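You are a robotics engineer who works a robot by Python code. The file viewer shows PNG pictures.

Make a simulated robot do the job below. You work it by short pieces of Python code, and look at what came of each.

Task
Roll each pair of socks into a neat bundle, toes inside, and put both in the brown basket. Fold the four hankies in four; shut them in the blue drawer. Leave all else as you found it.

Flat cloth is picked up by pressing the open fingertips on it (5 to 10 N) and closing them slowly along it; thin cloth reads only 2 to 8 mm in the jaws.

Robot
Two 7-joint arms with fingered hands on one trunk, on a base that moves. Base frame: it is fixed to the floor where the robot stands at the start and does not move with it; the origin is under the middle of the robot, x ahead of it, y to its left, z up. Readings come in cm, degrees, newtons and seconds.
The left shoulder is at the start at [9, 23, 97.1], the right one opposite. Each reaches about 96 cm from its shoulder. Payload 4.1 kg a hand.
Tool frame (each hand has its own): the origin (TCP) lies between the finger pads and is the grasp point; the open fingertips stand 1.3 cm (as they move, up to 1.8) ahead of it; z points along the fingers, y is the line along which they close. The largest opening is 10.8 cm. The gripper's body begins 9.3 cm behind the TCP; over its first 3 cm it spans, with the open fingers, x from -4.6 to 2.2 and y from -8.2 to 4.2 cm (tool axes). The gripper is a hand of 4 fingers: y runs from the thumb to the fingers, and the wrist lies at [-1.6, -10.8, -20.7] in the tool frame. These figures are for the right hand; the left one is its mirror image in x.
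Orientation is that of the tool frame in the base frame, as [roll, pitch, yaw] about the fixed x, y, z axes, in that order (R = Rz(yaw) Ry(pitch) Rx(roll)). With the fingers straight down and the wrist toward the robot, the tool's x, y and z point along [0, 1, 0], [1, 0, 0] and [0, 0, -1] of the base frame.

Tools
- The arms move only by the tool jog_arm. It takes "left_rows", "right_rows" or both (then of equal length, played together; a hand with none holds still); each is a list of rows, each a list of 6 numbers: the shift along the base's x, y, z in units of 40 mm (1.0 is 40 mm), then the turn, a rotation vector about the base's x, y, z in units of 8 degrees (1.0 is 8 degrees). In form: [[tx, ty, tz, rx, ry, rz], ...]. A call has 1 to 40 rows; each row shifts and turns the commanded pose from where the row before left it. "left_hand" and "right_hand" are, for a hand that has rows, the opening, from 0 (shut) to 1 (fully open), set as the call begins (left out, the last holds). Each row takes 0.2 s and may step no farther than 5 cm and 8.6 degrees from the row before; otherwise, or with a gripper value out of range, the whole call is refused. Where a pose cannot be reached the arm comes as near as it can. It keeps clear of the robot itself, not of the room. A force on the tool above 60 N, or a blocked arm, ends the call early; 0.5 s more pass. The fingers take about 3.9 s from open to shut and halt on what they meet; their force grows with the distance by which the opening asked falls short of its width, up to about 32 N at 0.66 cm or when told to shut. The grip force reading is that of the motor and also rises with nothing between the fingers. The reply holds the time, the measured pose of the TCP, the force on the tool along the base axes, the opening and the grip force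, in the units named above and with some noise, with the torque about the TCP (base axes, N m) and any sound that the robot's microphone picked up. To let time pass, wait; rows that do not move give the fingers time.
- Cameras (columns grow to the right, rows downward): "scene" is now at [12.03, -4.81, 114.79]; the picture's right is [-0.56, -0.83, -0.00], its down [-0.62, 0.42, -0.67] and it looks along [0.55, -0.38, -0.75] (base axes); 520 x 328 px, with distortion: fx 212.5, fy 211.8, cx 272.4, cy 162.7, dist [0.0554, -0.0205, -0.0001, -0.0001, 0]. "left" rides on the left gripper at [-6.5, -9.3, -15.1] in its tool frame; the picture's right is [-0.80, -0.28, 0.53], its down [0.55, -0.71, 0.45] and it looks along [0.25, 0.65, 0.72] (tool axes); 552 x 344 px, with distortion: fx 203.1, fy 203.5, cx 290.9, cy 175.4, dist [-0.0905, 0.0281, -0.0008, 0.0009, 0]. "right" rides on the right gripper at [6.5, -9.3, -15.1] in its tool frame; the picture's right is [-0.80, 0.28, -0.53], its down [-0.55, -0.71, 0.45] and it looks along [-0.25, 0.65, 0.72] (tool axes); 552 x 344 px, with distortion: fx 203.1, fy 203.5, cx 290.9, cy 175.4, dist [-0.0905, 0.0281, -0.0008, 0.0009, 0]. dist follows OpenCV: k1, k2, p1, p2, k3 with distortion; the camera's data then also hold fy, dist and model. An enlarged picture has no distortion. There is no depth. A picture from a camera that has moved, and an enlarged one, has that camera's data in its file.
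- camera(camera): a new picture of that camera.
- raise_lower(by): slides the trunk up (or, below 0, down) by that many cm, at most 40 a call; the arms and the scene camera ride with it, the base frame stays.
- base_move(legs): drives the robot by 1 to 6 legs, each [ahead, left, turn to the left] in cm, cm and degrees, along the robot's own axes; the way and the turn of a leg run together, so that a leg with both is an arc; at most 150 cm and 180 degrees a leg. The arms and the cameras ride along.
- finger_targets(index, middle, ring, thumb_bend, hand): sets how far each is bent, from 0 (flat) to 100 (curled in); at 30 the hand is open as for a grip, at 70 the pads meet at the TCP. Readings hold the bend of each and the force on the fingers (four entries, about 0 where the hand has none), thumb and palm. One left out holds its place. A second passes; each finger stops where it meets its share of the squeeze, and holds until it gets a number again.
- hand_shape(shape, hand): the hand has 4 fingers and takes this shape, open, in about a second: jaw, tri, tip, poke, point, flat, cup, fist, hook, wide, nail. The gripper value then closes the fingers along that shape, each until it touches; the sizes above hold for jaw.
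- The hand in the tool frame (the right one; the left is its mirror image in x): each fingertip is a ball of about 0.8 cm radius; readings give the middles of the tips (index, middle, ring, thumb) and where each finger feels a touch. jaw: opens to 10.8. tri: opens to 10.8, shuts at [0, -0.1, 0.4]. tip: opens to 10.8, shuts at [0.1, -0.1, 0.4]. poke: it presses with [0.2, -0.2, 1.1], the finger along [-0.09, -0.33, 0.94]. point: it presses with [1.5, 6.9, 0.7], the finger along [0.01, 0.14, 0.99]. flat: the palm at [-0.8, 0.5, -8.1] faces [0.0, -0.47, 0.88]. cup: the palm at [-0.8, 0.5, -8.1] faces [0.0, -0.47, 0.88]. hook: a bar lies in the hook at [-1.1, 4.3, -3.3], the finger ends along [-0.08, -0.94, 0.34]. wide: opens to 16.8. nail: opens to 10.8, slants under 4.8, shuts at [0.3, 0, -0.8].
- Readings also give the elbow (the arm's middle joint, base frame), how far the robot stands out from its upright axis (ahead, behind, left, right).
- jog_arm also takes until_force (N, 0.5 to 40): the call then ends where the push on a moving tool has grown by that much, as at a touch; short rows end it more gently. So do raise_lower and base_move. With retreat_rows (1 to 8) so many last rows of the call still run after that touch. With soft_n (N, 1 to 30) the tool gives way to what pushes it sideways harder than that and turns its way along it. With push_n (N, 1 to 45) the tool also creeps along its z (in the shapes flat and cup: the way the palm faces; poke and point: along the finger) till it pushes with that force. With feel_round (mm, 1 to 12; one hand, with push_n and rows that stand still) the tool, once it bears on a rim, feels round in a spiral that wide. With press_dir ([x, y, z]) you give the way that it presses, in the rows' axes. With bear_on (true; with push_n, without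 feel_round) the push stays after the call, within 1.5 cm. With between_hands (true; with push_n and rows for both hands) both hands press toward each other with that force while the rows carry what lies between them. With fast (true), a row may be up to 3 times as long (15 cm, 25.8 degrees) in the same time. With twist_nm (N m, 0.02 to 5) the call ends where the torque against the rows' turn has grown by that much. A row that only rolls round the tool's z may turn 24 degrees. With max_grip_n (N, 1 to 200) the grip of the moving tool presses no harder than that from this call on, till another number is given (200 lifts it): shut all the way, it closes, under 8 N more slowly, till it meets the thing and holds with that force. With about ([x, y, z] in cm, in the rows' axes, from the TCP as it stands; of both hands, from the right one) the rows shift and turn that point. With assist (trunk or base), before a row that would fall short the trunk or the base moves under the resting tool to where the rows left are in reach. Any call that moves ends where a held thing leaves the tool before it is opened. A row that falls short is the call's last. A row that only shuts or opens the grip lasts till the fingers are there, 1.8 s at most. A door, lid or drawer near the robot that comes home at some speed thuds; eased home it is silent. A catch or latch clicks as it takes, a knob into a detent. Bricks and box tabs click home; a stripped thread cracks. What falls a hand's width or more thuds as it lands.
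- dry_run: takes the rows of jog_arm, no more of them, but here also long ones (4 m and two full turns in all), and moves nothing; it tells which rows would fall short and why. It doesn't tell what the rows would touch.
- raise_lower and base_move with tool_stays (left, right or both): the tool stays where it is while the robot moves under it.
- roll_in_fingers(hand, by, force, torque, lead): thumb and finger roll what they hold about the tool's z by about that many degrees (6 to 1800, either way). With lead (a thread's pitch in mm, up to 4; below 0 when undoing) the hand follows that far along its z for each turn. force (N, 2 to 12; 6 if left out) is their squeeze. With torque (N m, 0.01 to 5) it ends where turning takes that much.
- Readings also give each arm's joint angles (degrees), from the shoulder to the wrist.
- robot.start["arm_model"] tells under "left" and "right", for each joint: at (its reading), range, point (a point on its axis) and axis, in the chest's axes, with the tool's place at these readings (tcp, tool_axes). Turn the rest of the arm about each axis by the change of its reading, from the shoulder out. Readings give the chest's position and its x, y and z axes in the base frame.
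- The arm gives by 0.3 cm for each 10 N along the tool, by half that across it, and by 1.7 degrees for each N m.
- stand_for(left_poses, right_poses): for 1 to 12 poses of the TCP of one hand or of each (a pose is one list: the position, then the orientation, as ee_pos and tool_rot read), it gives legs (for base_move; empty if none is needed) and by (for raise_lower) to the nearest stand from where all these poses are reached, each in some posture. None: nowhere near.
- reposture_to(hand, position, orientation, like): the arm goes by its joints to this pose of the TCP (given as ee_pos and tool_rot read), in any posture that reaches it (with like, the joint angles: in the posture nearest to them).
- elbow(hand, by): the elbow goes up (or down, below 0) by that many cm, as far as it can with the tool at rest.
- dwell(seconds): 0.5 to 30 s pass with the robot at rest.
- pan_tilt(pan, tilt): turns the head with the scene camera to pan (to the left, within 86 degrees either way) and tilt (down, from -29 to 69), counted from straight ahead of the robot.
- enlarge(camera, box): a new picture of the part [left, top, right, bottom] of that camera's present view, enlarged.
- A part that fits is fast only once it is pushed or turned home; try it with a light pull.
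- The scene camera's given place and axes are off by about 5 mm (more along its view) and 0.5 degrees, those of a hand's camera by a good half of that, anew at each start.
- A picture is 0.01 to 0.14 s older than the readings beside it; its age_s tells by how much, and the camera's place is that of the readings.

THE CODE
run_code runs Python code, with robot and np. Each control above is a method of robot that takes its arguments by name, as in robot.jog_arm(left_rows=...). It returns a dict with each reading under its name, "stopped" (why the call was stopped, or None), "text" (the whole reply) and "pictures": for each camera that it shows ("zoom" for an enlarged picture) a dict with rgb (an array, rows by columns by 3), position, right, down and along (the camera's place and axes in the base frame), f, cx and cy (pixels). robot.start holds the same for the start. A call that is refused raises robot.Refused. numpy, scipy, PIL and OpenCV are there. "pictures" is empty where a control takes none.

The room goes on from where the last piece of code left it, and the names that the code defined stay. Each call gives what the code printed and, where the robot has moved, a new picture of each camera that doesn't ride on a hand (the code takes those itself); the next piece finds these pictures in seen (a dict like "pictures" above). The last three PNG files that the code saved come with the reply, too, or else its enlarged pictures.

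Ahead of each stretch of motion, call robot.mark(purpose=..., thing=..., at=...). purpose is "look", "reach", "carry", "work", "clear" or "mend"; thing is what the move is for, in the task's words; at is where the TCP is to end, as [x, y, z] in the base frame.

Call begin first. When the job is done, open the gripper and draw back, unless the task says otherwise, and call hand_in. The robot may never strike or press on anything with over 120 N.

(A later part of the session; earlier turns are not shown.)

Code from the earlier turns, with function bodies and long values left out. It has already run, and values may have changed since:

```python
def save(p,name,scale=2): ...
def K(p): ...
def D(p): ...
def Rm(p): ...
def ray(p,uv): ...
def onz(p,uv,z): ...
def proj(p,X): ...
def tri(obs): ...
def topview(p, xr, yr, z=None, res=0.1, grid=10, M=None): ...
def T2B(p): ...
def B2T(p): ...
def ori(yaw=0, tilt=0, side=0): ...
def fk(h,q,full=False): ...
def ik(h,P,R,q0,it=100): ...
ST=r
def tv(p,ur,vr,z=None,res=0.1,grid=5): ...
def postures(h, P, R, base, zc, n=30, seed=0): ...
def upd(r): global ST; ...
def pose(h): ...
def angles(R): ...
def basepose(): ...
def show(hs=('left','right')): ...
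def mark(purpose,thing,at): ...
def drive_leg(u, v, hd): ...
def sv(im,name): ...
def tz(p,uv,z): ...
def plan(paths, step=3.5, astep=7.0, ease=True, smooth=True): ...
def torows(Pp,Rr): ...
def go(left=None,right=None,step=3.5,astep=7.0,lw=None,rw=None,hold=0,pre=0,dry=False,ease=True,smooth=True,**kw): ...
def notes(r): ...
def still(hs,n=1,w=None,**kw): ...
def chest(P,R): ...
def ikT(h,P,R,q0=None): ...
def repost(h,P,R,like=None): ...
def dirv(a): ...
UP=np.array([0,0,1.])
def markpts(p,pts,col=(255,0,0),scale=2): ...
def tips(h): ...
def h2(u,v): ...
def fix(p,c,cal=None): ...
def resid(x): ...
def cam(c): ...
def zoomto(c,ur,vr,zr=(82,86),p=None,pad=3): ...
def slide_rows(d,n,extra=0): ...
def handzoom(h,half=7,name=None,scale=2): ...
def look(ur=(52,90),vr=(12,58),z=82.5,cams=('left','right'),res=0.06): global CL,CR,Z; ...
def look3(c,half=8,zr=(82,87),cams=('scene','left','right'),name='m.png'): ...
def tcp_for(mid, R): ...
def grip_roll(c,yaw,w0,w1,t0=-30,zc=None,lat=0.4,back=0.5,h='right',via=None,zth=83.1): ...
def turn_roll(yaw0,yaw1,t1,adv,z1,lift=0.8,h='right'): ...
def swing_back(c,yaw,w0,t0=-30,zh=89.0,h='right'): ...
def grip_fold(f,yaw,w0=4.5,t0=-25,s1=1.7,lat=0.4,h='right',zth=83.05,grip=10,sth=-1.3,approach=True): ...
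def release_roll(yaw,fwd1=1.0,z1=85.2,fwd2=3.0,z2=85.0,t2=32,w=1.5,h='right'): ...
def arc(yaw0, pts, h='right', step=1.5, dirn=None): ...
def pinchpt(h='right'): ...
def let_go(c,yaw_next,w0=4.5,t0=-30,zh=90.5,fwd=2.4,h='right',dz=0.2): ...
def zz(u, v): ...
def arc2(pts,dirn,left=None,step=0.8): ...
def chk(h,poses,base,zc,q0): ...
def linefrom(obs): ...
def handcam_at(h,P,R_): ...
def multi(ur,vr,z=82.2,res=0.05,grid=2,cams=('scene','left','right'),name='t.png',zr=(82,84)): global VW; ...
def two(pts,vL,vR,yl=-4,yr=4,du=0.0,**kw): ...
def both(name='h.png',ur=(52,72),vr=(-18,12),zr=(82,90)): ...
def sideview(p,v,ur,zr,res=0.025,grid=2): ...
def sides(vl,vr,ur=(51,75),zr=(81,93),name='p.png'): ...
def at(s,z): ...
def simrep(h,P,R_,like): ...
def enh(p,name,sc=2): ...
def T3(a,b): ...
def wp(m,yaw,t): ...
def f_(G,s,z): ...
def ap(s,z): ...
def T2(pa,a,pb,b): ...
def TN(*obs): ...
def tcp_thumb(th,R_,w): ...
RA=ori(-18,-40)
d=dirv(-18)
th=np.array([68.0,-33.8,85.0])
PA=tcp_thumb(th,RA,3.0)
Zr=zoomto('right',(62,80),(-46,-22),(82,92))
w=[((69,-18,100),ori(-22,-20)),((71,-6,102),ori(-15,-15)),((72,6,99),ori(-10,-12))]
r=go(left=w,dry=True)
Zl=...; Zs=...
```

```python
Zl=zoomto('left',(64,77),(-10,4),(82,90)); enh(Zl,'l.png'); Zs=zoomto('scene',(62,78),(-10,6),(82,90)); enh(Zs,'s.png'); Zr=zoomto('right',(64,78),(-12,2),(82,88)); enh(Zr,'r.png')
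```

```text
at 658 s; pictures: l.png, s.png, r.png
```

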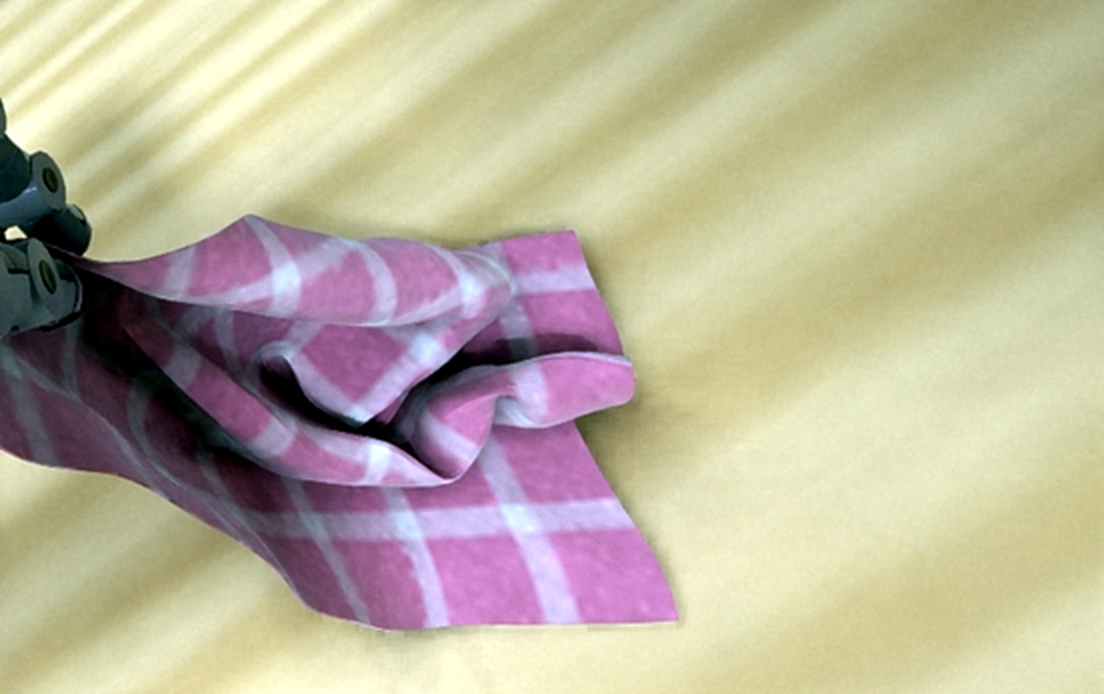

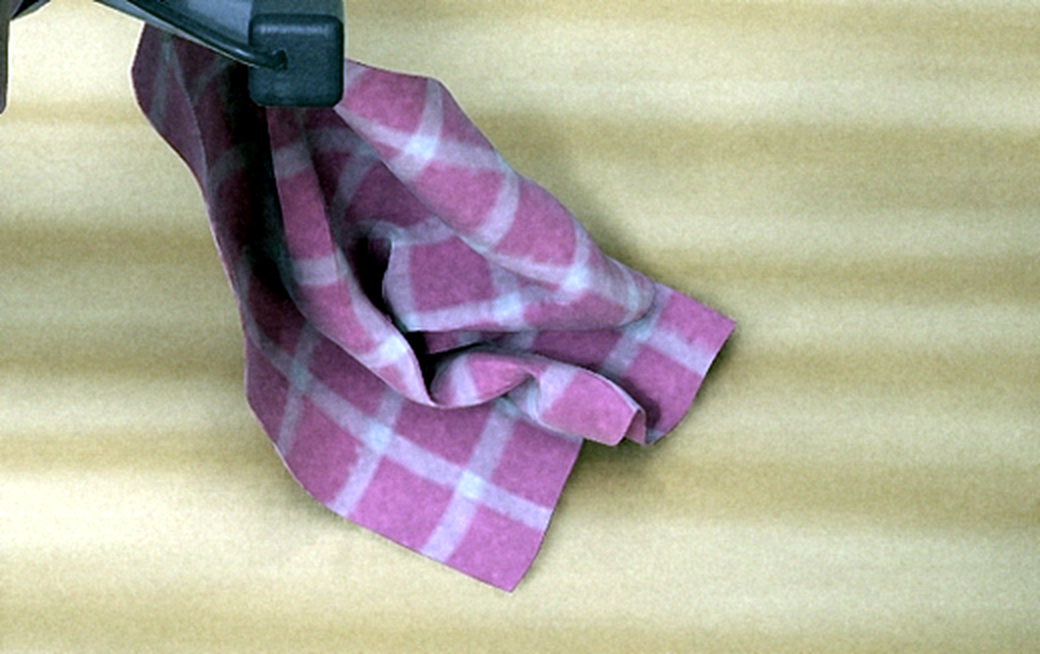

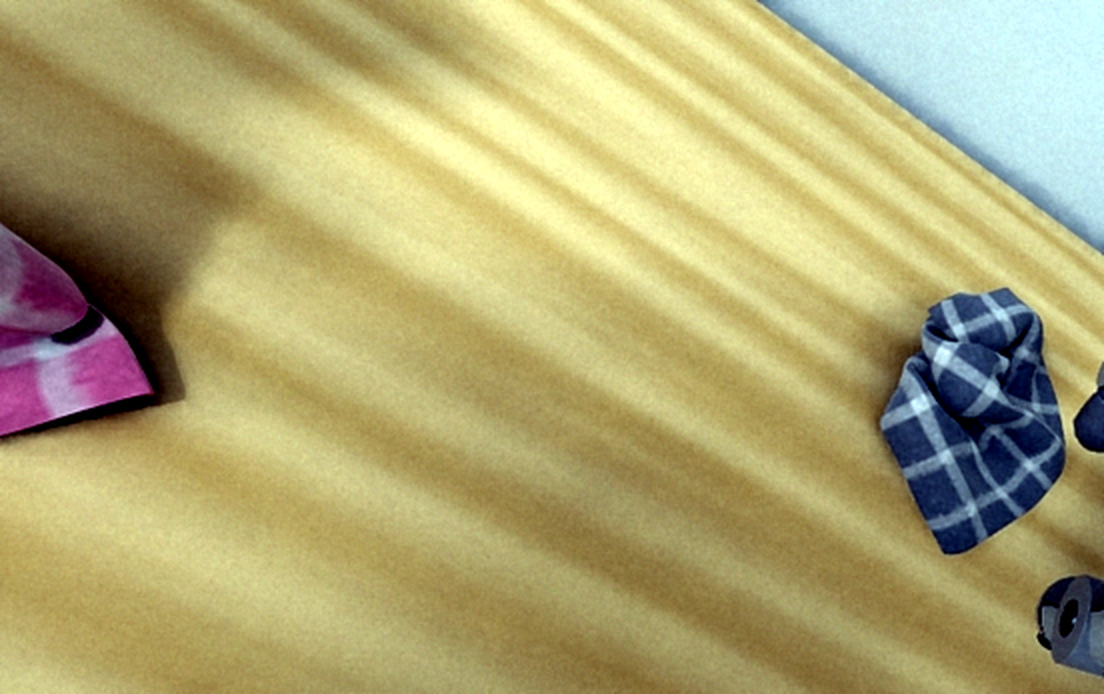

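```python
mark('work','pink hankie',(74,4,117))
wl=[((73,5,108),ori(-10,-22)),((74,4,117),ori(-8,-32))]; wr=[((70,-28,102),ori(10,-12,10)),((68,-19,99),ori(20,-15,25))]
chk('left',wl,basepose(),132,ST['left_joint angles']); chk('right',wr,basepose(),132,ST['right_joint angles'])
r=go(left=wl,right=wr,dry=True)
if 'every row' in r['text']:
    go(left=wl,right=wr,step=3); show()
    Zl=zoomto('left',(66,82),(-6,12),(82,115)); save(Zl,'l.png',2); Zs=zoomto('scene',(66,82),(-8,12),(84,112)); save(Zs,'s.png',2); Zr=cam('right'); save(Zr,'r.png',2)
```

```text
l [ 73   5 108] [-10. -22.   0.] q [ 57.  53. -76. 128.   7. -76.  89.] e 0.0 elb [ 48.  43. 123.] wr [ 56.  10. 123.]
l [ 74   4 117] [ -8. -32.   0.] q [ 62.  53. -73. 132.   4. -82.  90.] e 0.0 elb [ 49.  42. 125.] wr [ 54.   8. 129.]
r [ 70 -28 102] [ 10. -12.  10.] q [ 20.  53. -34. 128.  27. -62.  53.] e 0.0 elb [ 32. -58. 111.] wr [ 56. -36. 119.]
r [ 68 -19  99] [ 20. -15.  25.] q [ 19.  49. -38. 124.  37. -45.  46.] e 0.0 elb [ 32. -56. 108.] wr [ 57. -34. 114.]
7 rows; every row is in reach
left fingertips at the last pose, as now bent (base frame): [[72.5, -17.3, 116.8], [73.2, -15.4, 116.6], [73.5, -13.6, 117.0], [71.8, -16.0, 116.2]]
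right fingertips at the last pose, as now bent (base frame): [[62.8, -35.3, 99.7], [63.2, -37.0, 98.9], [63.4, -38.7, 98.6], [58.0, -36.8, 98.0]]
  >> left joints allow a turn about the tool's z of: [100.0, -40.0]
  >> right joints allow a turn about the tool's z of: [80.0, -30.0]
left pos [ 73.99   3.96 117.06] ypr [ -8.1 -31.7   0.1] F [-0.8 -0.3 -2.4] w 0.0 gf 9.9 ff [0.0, 0.0, 0.0, 0.0, 0.1, 0.1] q [ 62.  53. -73. 133.   4. -83.  90.] elb [ 49.  42. 125.]
right pos [ 67.98 -18.99  98.96] ypr [ 20.1 -15.4  25. ] F [ 2.7 -1.7 -0.1] w 3.51 gf 0.1 ff [0.0, 0.1, 0.0, 0.0, 0.1, 0.0] q [ 18.  48. -37. 125.  36. -46.  46.] elb [ 31. -56. 107.]
t 659.7 base [11.   -5.09 -0.3 ] chest z 131.95
at 662 s; pictures: scene, l.png, s.png, r.png
```

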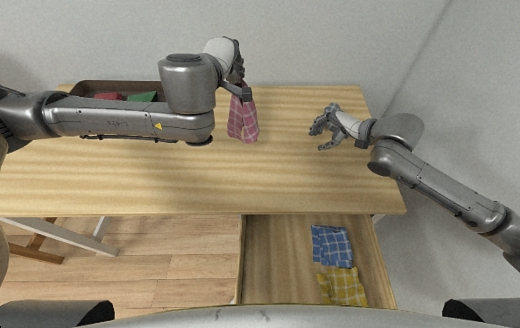

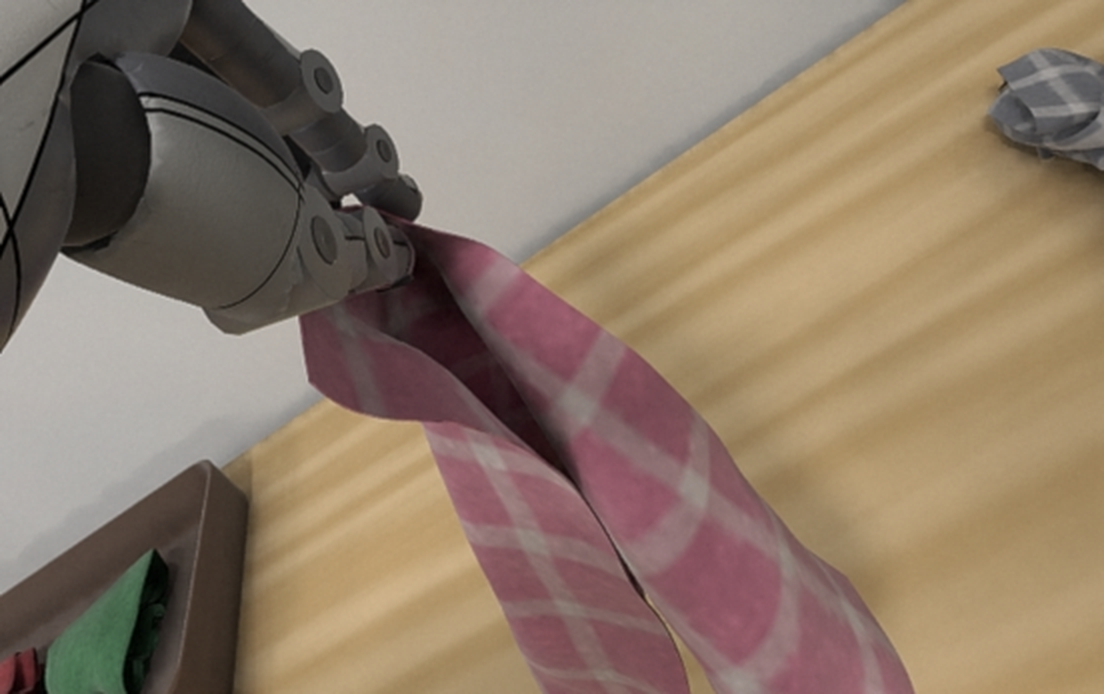

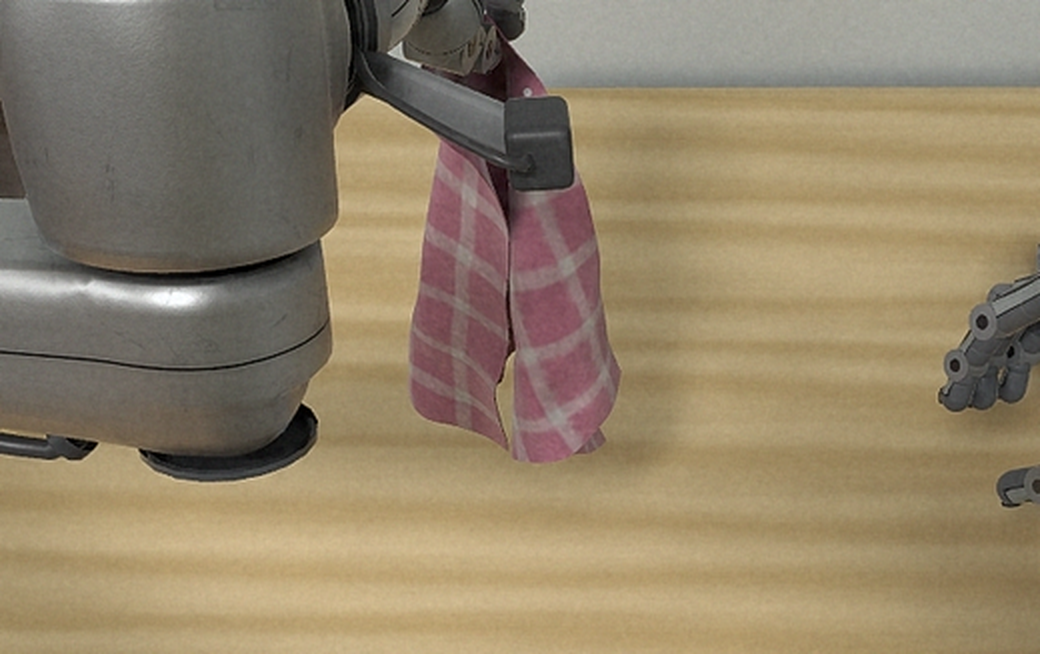

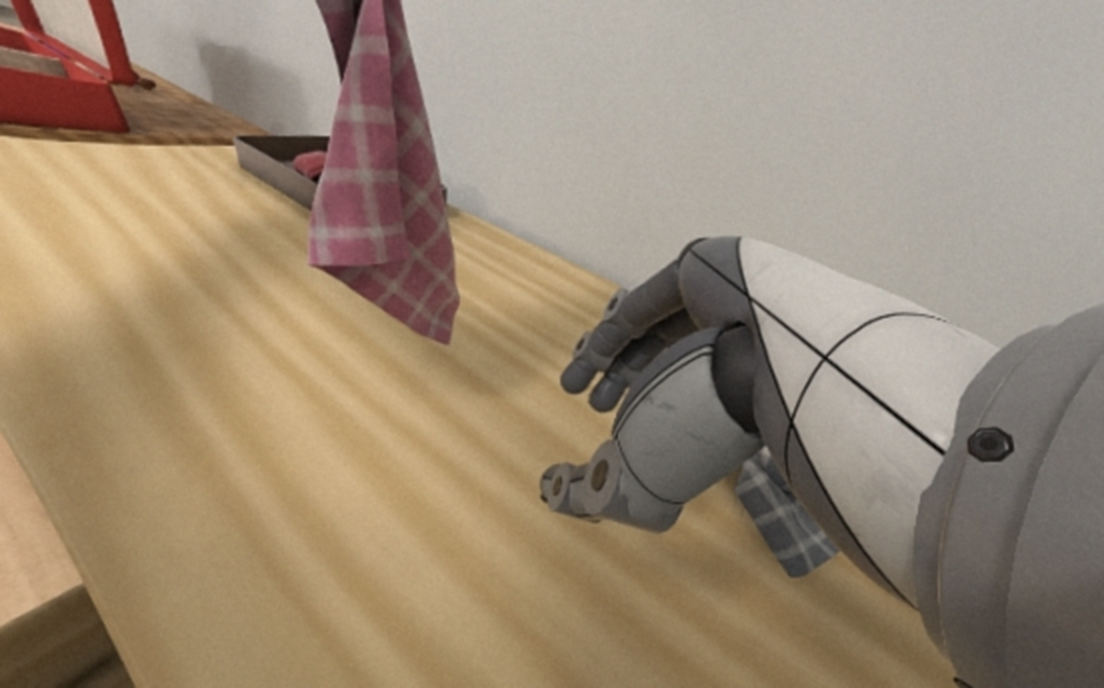

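```python
Zr=zoomto('right',(66,78),(-2,8),(86,102)); save(Zr,'r.png',2); Zs=zoomto('scene',(66,78),(-3,9),(88,104)); save(Zs,'s.png',2); Zl=zoomto('left',(66,78),(-3,9),(88,104)); save(Zl,'l.png',2)
```

```text
at 664 s; pictures: r.png, s.png, l.png
```

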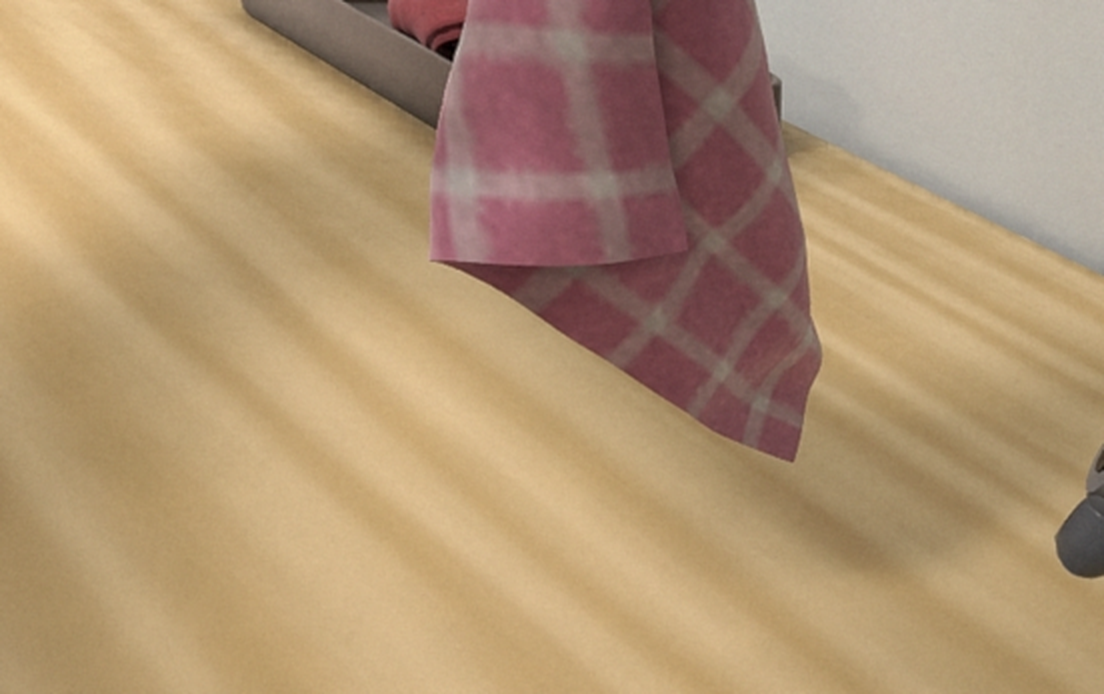

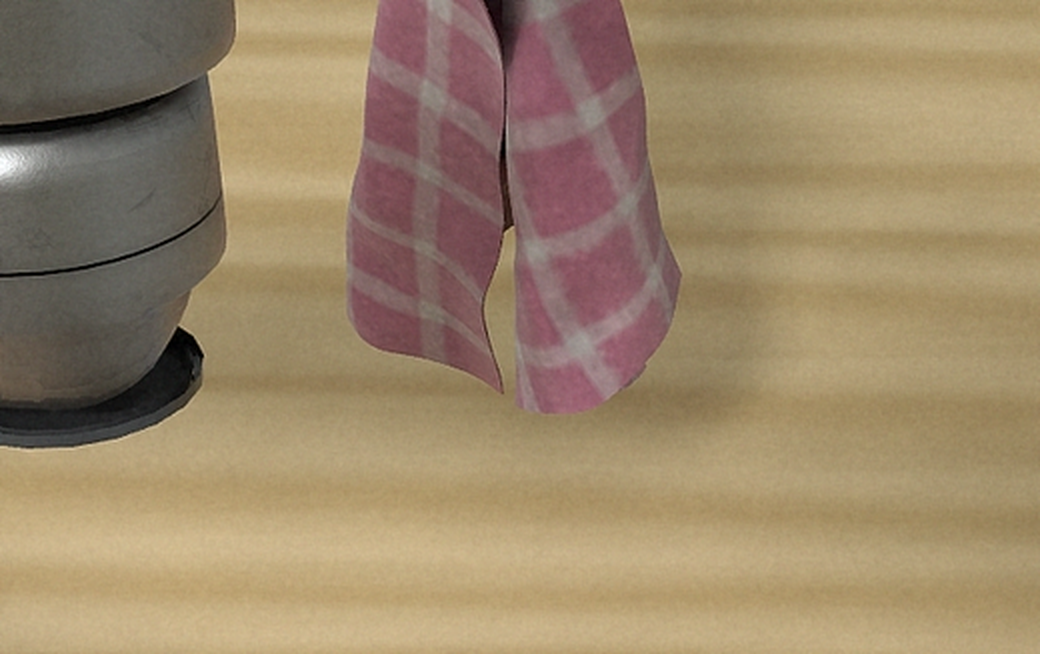

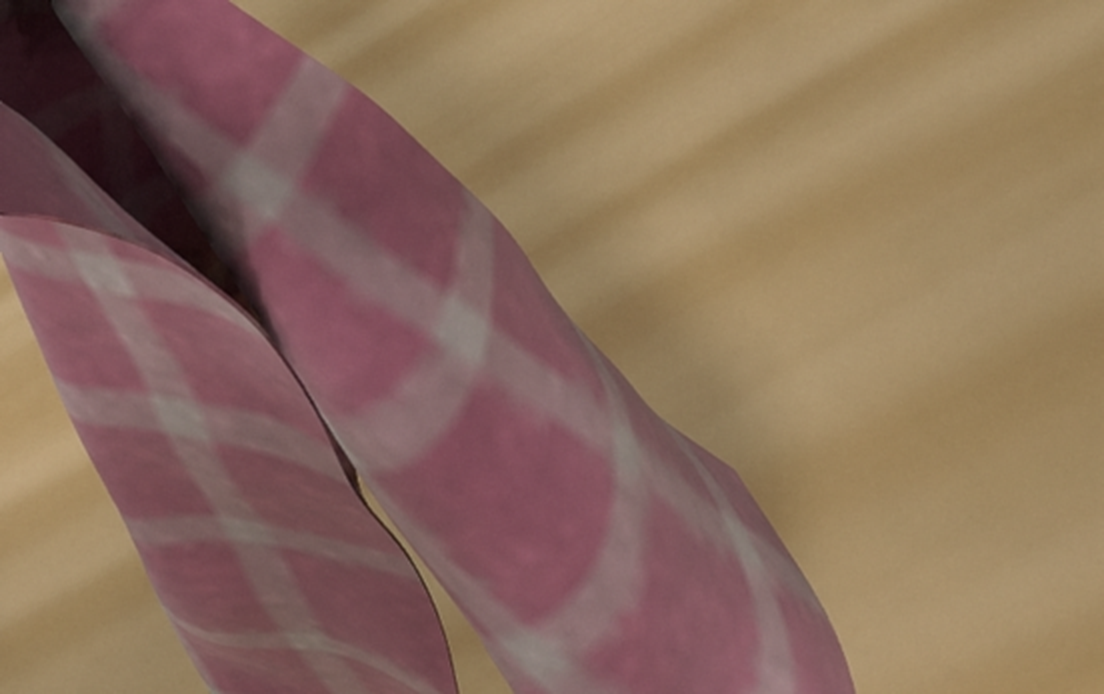

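```python
for k,a,b in [('C',(686,250),(681,275)),('x1',(602,185),(657,282)),('x2',(458,185),(583,343)),('foldb',(432,260),(545,412)),('x1up',(570,42),(630,205)),('bot s1',(618,262),(671,322)),('bot s2',(472,263),(613,393)),('D',(794,462),(648,362))]:
    print(k,TN((Zr,a),(Zs,b)))
```

```text
C (array([72.1, -1.4, 99. ]), [0.15, 0.15])
x1 (array([ 70. ,  -0.8, 101.1]), [0.08, 0.08])
x2 (array([ 67.6,   1.4, 100.7]), [0.23, 0.23])
foldb (array([67.2,  2.8, 98.1]), [0.13, 0.13])
x1up (array([ 69.9,  -0.2, 104.5]), [0.09, 0.09])
bot s1 (array([70.1, -1.1, 99. ]), [0.14, 0.14])
bot s2 (array([67.2,  0.6, 99. ]), [0.17, 0.17])
D (array([78.3,  0.6, 87.5]), [0.22, 0.22])
at 664 s; pictures: none, as the robot has not moved
```

```python
wl=[((77,1,117),ori(-78,-32))]; wr=[((70,-10,102),ori(5,-3,68))]
chk('left',wl,basepose(),132,ST['left_joint angles']); chk('right',wr+[((71,0,101),ori(5,-3,68))],basepose(),132,ST['right_joint angles'])
r=go(left=wl,right=wr,dry=True,astep=5)
if 'every row' in r['text']:
    mark('reach','pink hankie',wr[0][0]); go(left=wl,right=wr,astep=5,rw=3.0); show(); robot.dwell(seconds=1)
    Zr=zoomto('right',(66,80),(-5,8),(92,106)); save(Zr,'r.png',2); Zs=zoomto('scene',(66,80),(-8,9),(92,106)); save(Zs,'s.png',2); Zl=zoomto('left',(66,80),(-6,9),(92,106)); save(Zl,'l.png',2)
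```

```text
l [ 77   1 117] [-78. -32.   0.] q [  90.   61. -109.   97.   25.   28.   62.] e 0.0 elb [ 50.  42. 140.] wr [ 74.  21. 129.]
r [ 70 -10 102] [ 5. -3. 68.] q [ 18.  35. -32. 115.  57. -33.  59.] e 0.0 elb [ 32. -49. 102.] wr [ 61. -31. 108.]
r [ 71   0 101] [ 5. -3. 68.] q [ 21.  21. -36. 109.  42. -36.  64.] e 0.0 elb [ 34. -40.  99.] wr [ 62. -21. 107.]
16 rows; every row is in reach
left fingertips at the last pose, as now bent (base frame): [[73.4, -20.2, 116.8], [75.4, -20.2, 116.6], [77.1, -20.0, 117.0], [74.4, -19.2, 116.3]]
right fingertips at the last pose, as now bent (base frame): [[67.4, -28.2, 102.8], [67.4, -28.9, 101.0], [67.3, -29.9, 99.6], [62.3, -27.7, 101.6]]
  >> left joints allow a turn about the tool's z of: [360.0, -170.0]
  >> right joints allow a turn about the tool's z of: [130.0, -10.0]
left pos [ 77.07   0.98 117.04] ypr [-77.8 -32.2  -0.2] F [-0.8 -0.3 -0.5] w 0.0 gf 9.9 ff [0.0, 0.1, 0.0, 0.1, 0.0, 0.1] q [  89.   62. -106.   98.   22.   28.   64.] elb [ 50.  42. 140.]
right pos [ 70.06 -10.03 101.98] ypr [ 4.8 -3.1 67.8] F [ 1.1 -0.3 -0.5] w 3.16 gf 0.1 ff [0.1, 0.0, 0.1, 0.1, 0.0, 0.0] q [ 17.  34. -31. 116.  54. -34.  59.] elb [ 32. -49. 102.]
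t 668.0 base [11.   -5.09 -0.3 ] chest z 132.07
at 669 s; pictures: scene, r.png, s.png, l.png
```

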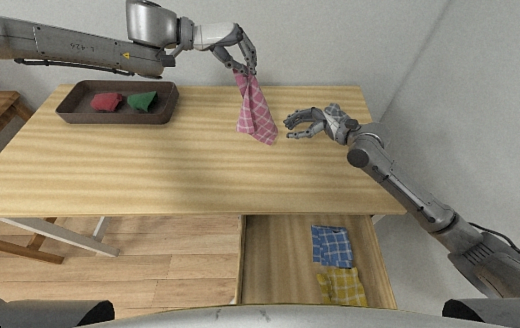

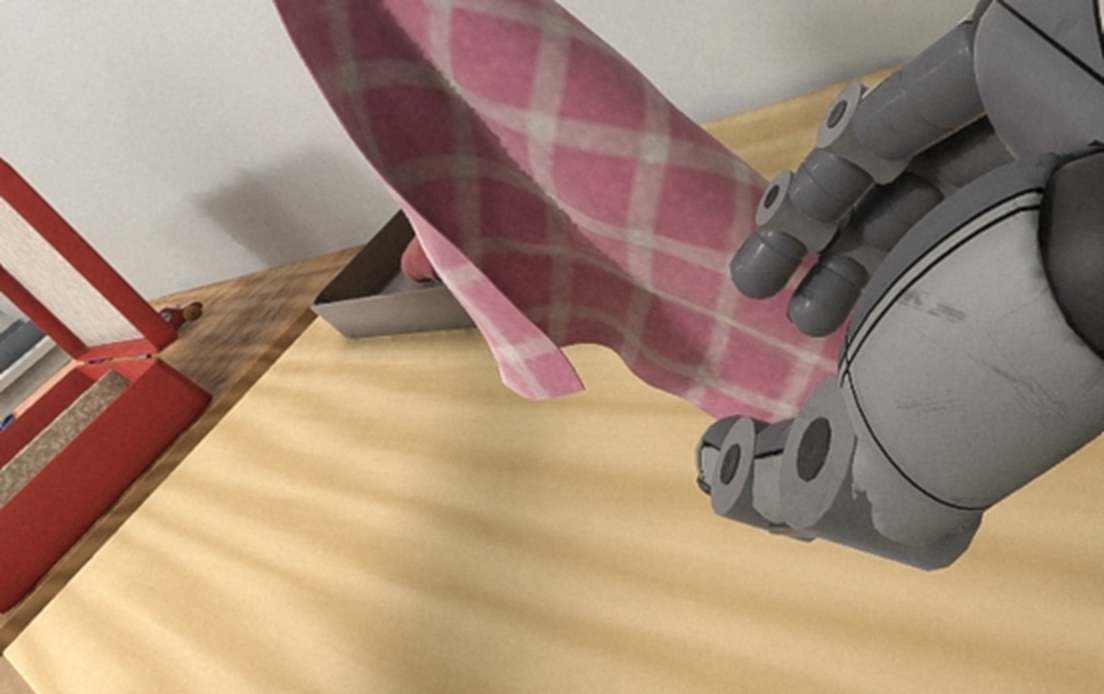

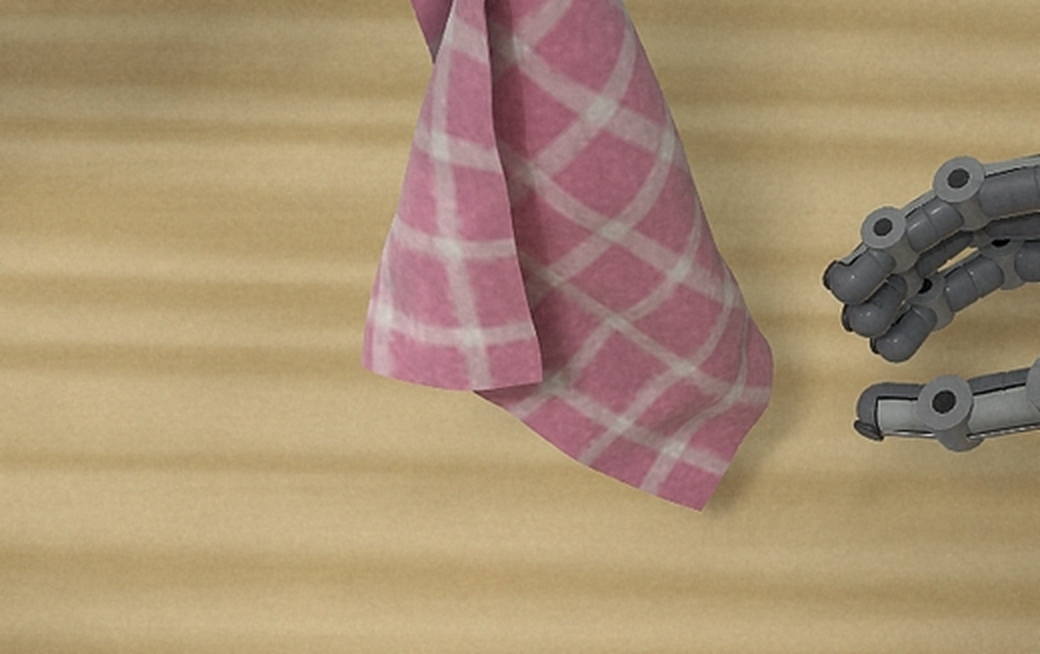

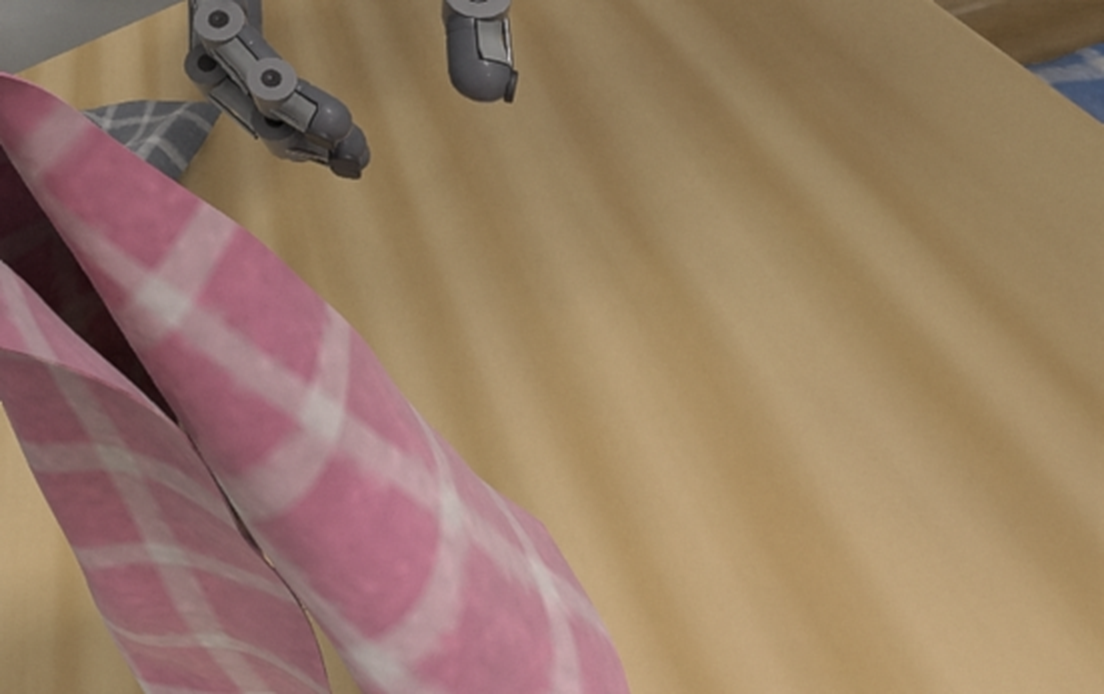

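```python
for k,a,b in [('C',(585,390),(541,381)),('e1',(545,343),(534,338)),('e2',(468,268),(516,248)),('e3',(405,200),(498,160)),('bs1',(548,398),(482,390)),('x1',(510,357),(472,337))]:
    print(k,TN((Zr,a),(Zs,b)))
```

```text
C (array([71. ,  0.7, 99. ]), [0.19, 0.19])
e1 (array([ 71.1,   0.8, 101.1]), [0.04, 0.04])
e2 (array([ 71.4,   1.1, 104.7]), [0.14, 0.14])
e3 (array([ 71.9,   1.5, 107.5]), [0.34, 0.34])
bs1 (array([70.7,  2.6, 99. ]), [0.17, 0.17])
x1 (array([ 71. ,   2.8, 101. ]), [0.26, 0.26])
at 669 s; pictures: none, as the robot has not moved
```

```python
RC=ori(3,-2,68); PC=np.array([71.0,2.9,101.4]); mark('reach','pink hankie',PC)
wr=[(PC-5*RC[:,2]-0.3*UP,RC),(PC,RC)]
r=go(right=wr,dry=True,step=1.6)
if 'every row' in r['text']:
    go(right=wr,step=1.6); show(['right'])
    Zs=zoomto('scene',(66,80),(-8,9),(92,106)); save(Zs,'s0.png',2)
    still(['right'],7,w=0,max_grip_n=10); show()
    Zr=zoomto('right',(66,80),(-5,8),(94,106)); save(Zr,'r.png',2); Zs=zoomto('scene',(66,80),(-8,9),(92,106)); save(Zs,'s.png',2)
```

```text
10 rows; every row is in reach
right fingertips at the last pose, as now bent (base frame): [[71.4, -16.0, 102.2], [71.3, -16.7, 100.4], [71.3, -17.7, 99.0], [67.0, -15.5, 101.1]]
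  >> right joints allow a turn about the tool's z of: [130.0, -300.0]
right pos [ 70.99   3.01 101.39] ypr [ 3.1 -1.6 68. ] F [ 3.1 -1.1  2. ] w 3.16 gf 0.0 ff [0.0, 0.1, 0.0, 0.1, 0.1, 0.1] q [ 20.  14. -36. 109.  33. -40.  68.] elb [ 34. -36.  98.]
t 672.1 base [11.   -5.09 -0.3 ] chest z 132.07
  >> left_mean force: [-1.07, -0.19, -0.54]
  >> right_mean force: [2.82, -1.94, 2.1]
  >> right joints allow a turn about the tool's z of: [130.0, -300.0]
left pos [ 77.05   1.07 117.03] ypr [-77.8 -32.3  -0.2] F [-1.  -0.5 -0.6] w 0.0 gf 10.1 ff [0.0, 0.0, 0.0, 0.0, 0.0, 0.0] q [  89.   62. -106.   98.   22.   28.   64.] elb [ 50.  42. 140.]
right pos [ 70.99   3.01 101.4 ] ypr [ 3.1 -1.6 68. ] F [ 3.3 -1.1  2.1] w 0.0 gf 10.0 ff [0.0, 0.0, 0.1, 0.0, 0.1, 0.0] q [ 20.  14. -36. 109.  33. -40.  68.] elb [ 34. -36.  98.]
t 676.6 base [11.   -5.09 -0.3 ] chest z 132.07
at 677 s; pictures: scene, s0.png, r.png, s.png
```

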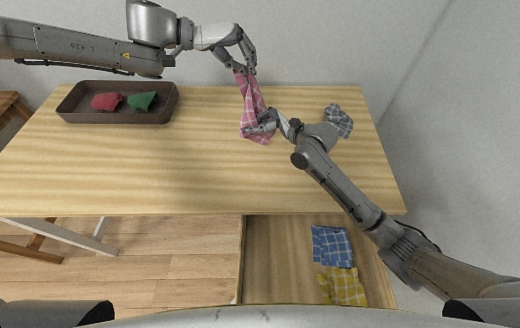

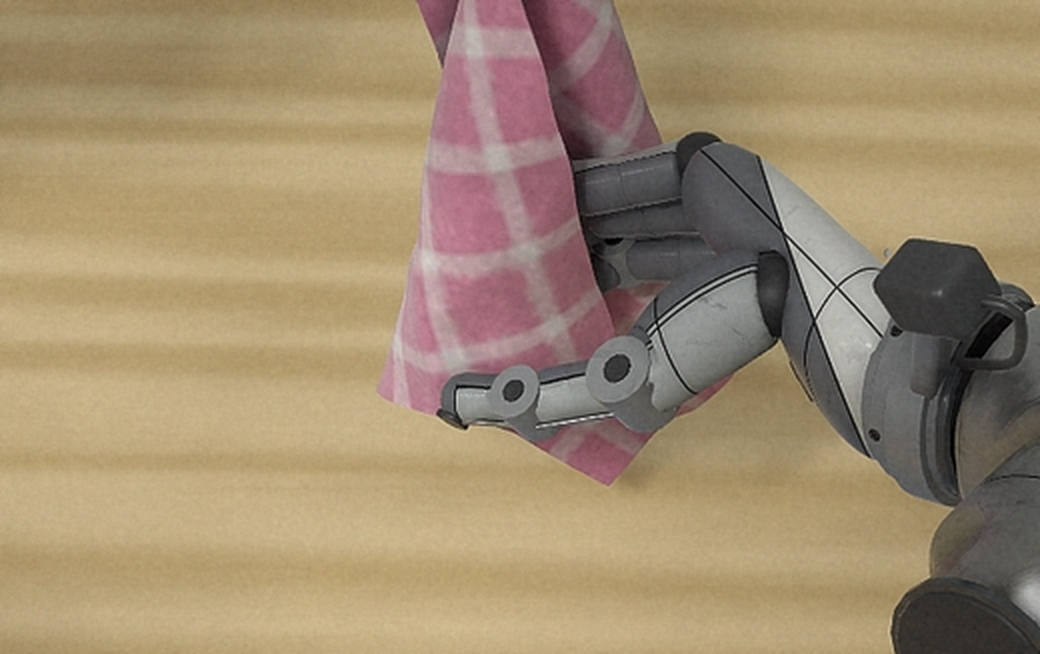

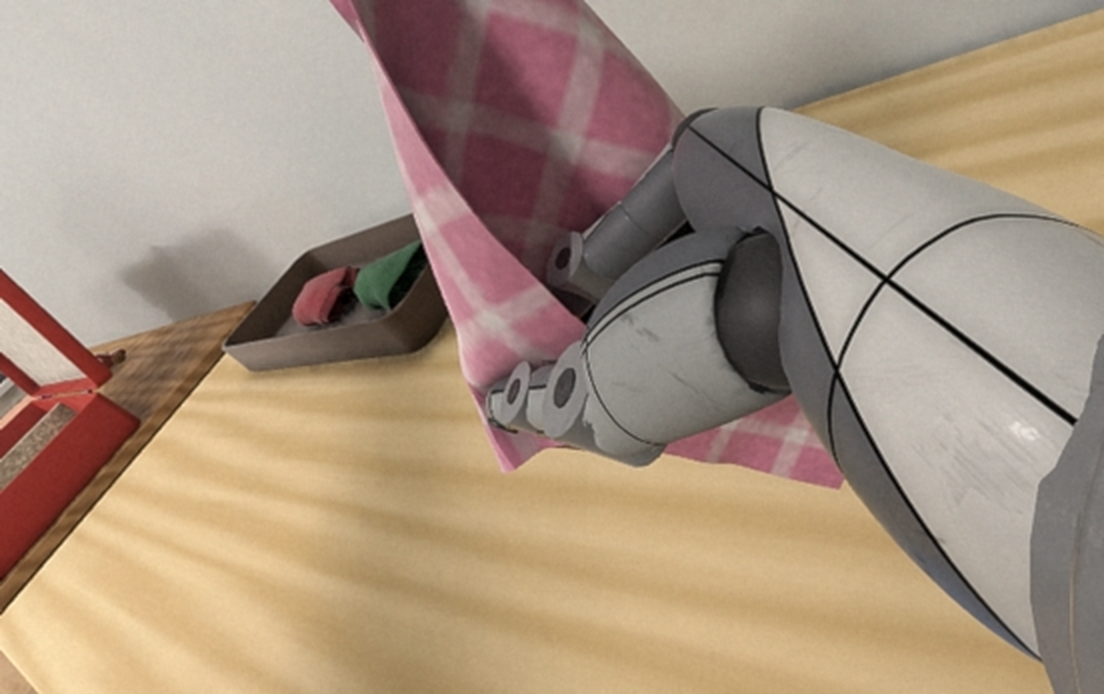

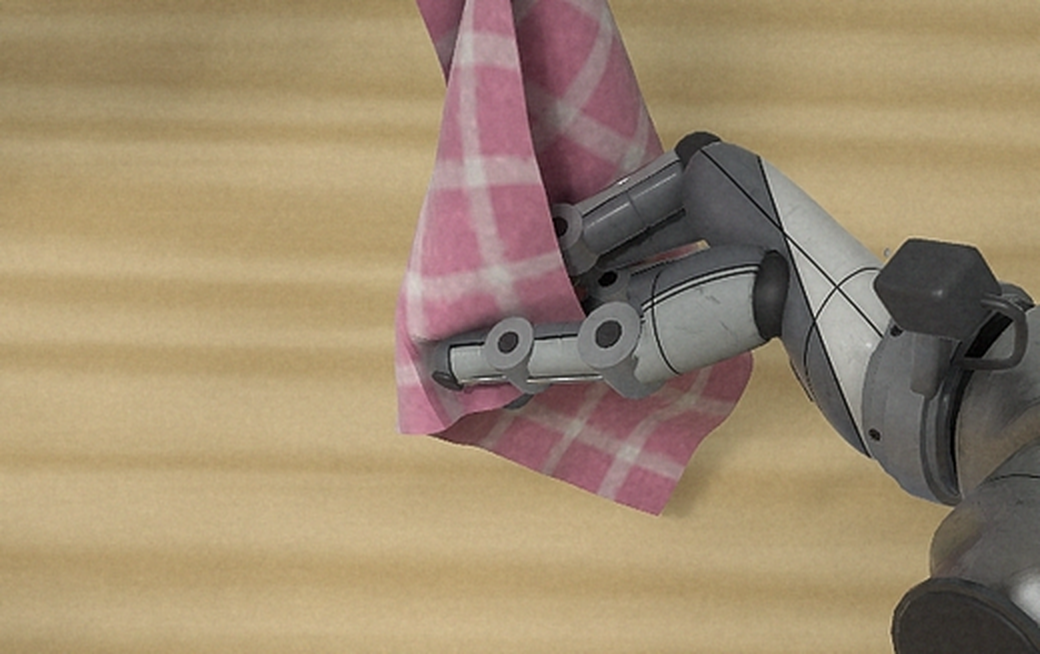

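```python
mark('work','pink hankie',(88,8,110))
wl=[((80,4.5,114.5),ori(-48,-28)),((88,8,110),ori(-14,-25))]; wr=[((76,-5,102.5),ori(8,-12,42)),((88,-9,106.5),ori(12,-25,8))]
pl_=plan({'left':wl,'right':wr},2.5,6); print(np.linalg.norm(pl_['left'][0]-pl_['right'][0],axis=1).round(1))
r=go(left=wl,right=wr,dry=True,step=2.5,astep=6)
if 'every row' in r['text']:
    go(left=wl,right=wr,step=2.5,astep=6); show()
    save(cam('left'),'l.png',2); save(cam('right'),'r.png',2); Zs=zoomto('scene',(80,94),(-16,16),(84,112)); save(Zs,'s.png',2)
```

```text
[16.9 16.5 16.  15.8 15.7 15.7 15.8 16.  16.1 16.3 16.6 16.9 17.2 17.4]
13 rows; every row is in reach
left fingertips at the last pose, as now bent (base frame): [[86.8, -17.1, 109.7], [87.8, -15.4, 109.6], [88.3, -13.7, 109.9], [86.3, -15.8, 109.3]]
right fingertips at the last pose, as now bent (base frame): [[82.6, -31.4, 106.4], [82.7, -33.3, 106.0], [82.3, -35.1, 106.2], [81.7, -32.2, 105.8]]
  >> left joints allow a turn about the tool's z of: [350.0, -120.0]
  >> right joints allow a turn about the tool's z of: [160.0, -50.0]
left pos [ 87.92   7.96 109.96] ypr [-14.3 -24.7  -0. ] F [-2.7 -0.4 -0.5] w 0.0 gf 9.5 ff [0.0, 0.0, 0.0, 0.1, 0.0, 0.1] q [ 65.  53. -77. 104.  14. -49.  82.] elb [ 50.  41. 127.]
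right pos [ 87.93  -9.01 106.55] ypr [ 12.5 -25.1   7.8] F [ 0.9  1.1 -0.8] w 0.0 gf 10.0 ff [0.1, 0.0, 0.0, 0.0, 0.0, 0.1] q [ 44.  25. -43.  96.  10. -58.  53.] elb [ 48. -40. 109.]
t 679.7 base [11.   -5.09 -0.3 ] chest z 132.05
at 682 s; pictures: scene, l.png, r.png, s.png
```

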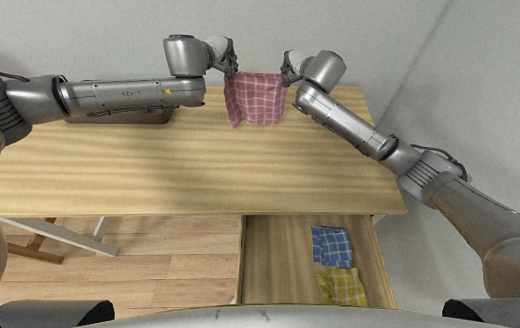

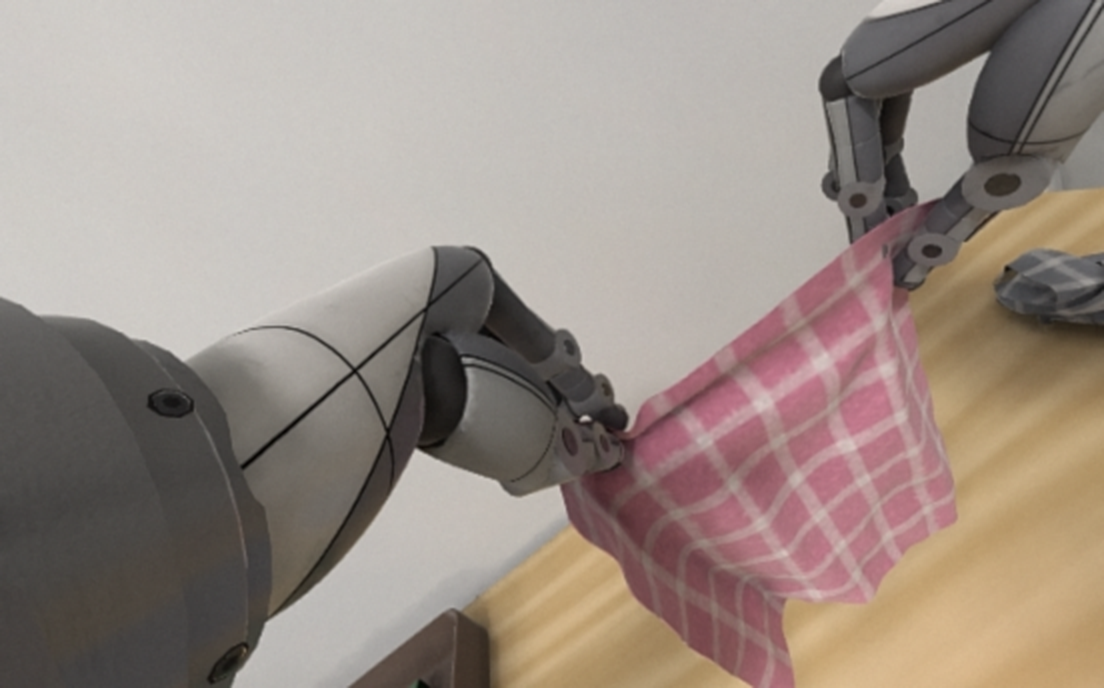

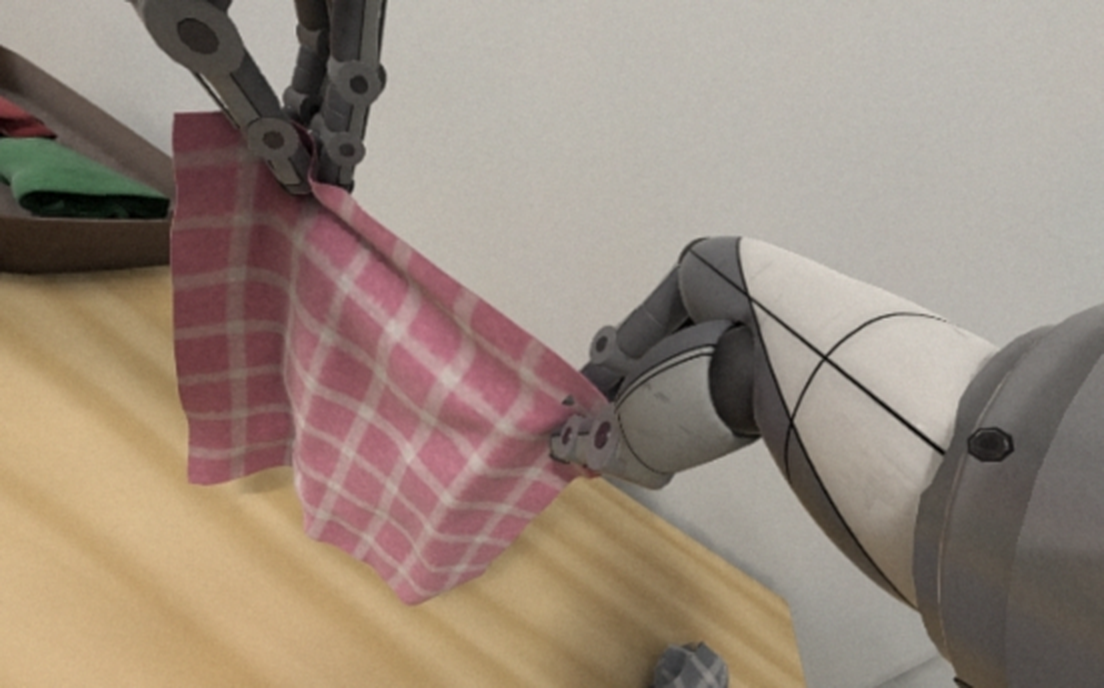

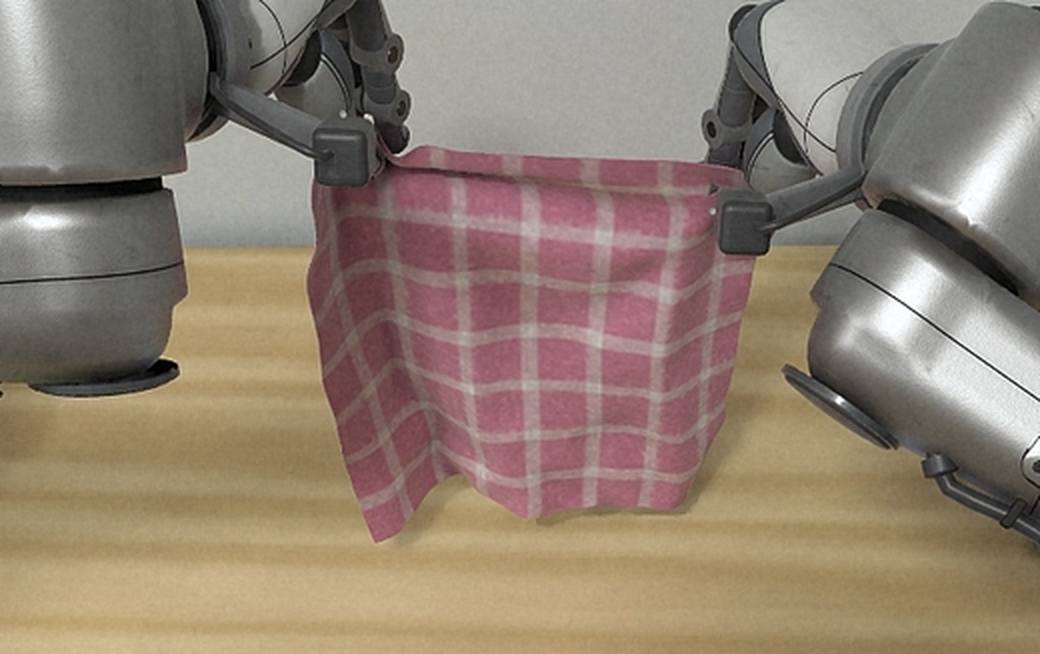

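```python
mark('work','pink hankie',(76,8,99))
wl=[((89,8,107.5),ori(-45,-15)),((84,8,104.5),ori(-52,-15)),((77,8,99.5),ori(-52,-15))]; wr=[((89,-9,104),ori(12,-20,5)),((84.5,-9,101.2),ori(10,-20,5)),((78,-9,96.5),ori(8,-20,5))]
r=go(left=wl,right=wr,dry=True,step=2.2,astep=6)
if 'every row' in r['text']:
    go(left=wl,right=wr,step=2.2,astep=6); show()
    save(cam('left'),'l.png',2); save(cam('right'),'r.png',2); Zs=zoomto('scene',(74,96),(-16,16),(82,100)); save(Zs,'s.png',2)
```

```text
13 rows; every row is in reach
left fingertips at the last pose, as now bent (base frame): [[75.6, -13.9, 99.2], [77.4, -12.9, 99.0], [78.9, -12.1, 99.5], [76.0, -12.4, 98.9]]
right fingertips at the last pose, as now bent (base frame): [[73.3, -28.7, 96.3], [73.0, -30.7, 96.0], [72.5, -32.4, 96.2], [72.2, -29.5, 95.9]]
  >> left joints allow a turn about the tool's z of: [310.0, -150.0]
  >> right joints allow a turn about the tool's z of: [90.0, -70.0]
left pos [77.07  8.03 99.55] ypr [-51.7 -15.3  -0.2] F [ 0.2 -1.4 -0.2] w 0.0 gf 10.5 ff [0.0, 0.0, 0.0, 0.0, 0.0, 0.1] q [ 65.  62. -90. 108.  39. -15.  43.] elb [ 47.  45. 129.]
right pos [78.02 -8.94 96.46] ypr [  8.  -20.1   5.3] F [ 1.5  2.5 -1. ] w 0.0 gf 10.0 ff [0.0, 0.1, 0.1, 0.1, 0.1, 0.1] q [ 31.  23. -49. 105.  -5. -66.  60.] elb [ 40. -40. 102.]
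t 685.5 base [11.   -5.09 -0.3 ] chest z 131.99
at 686 s; pictures: scene, l.png, r.png, s.png
```

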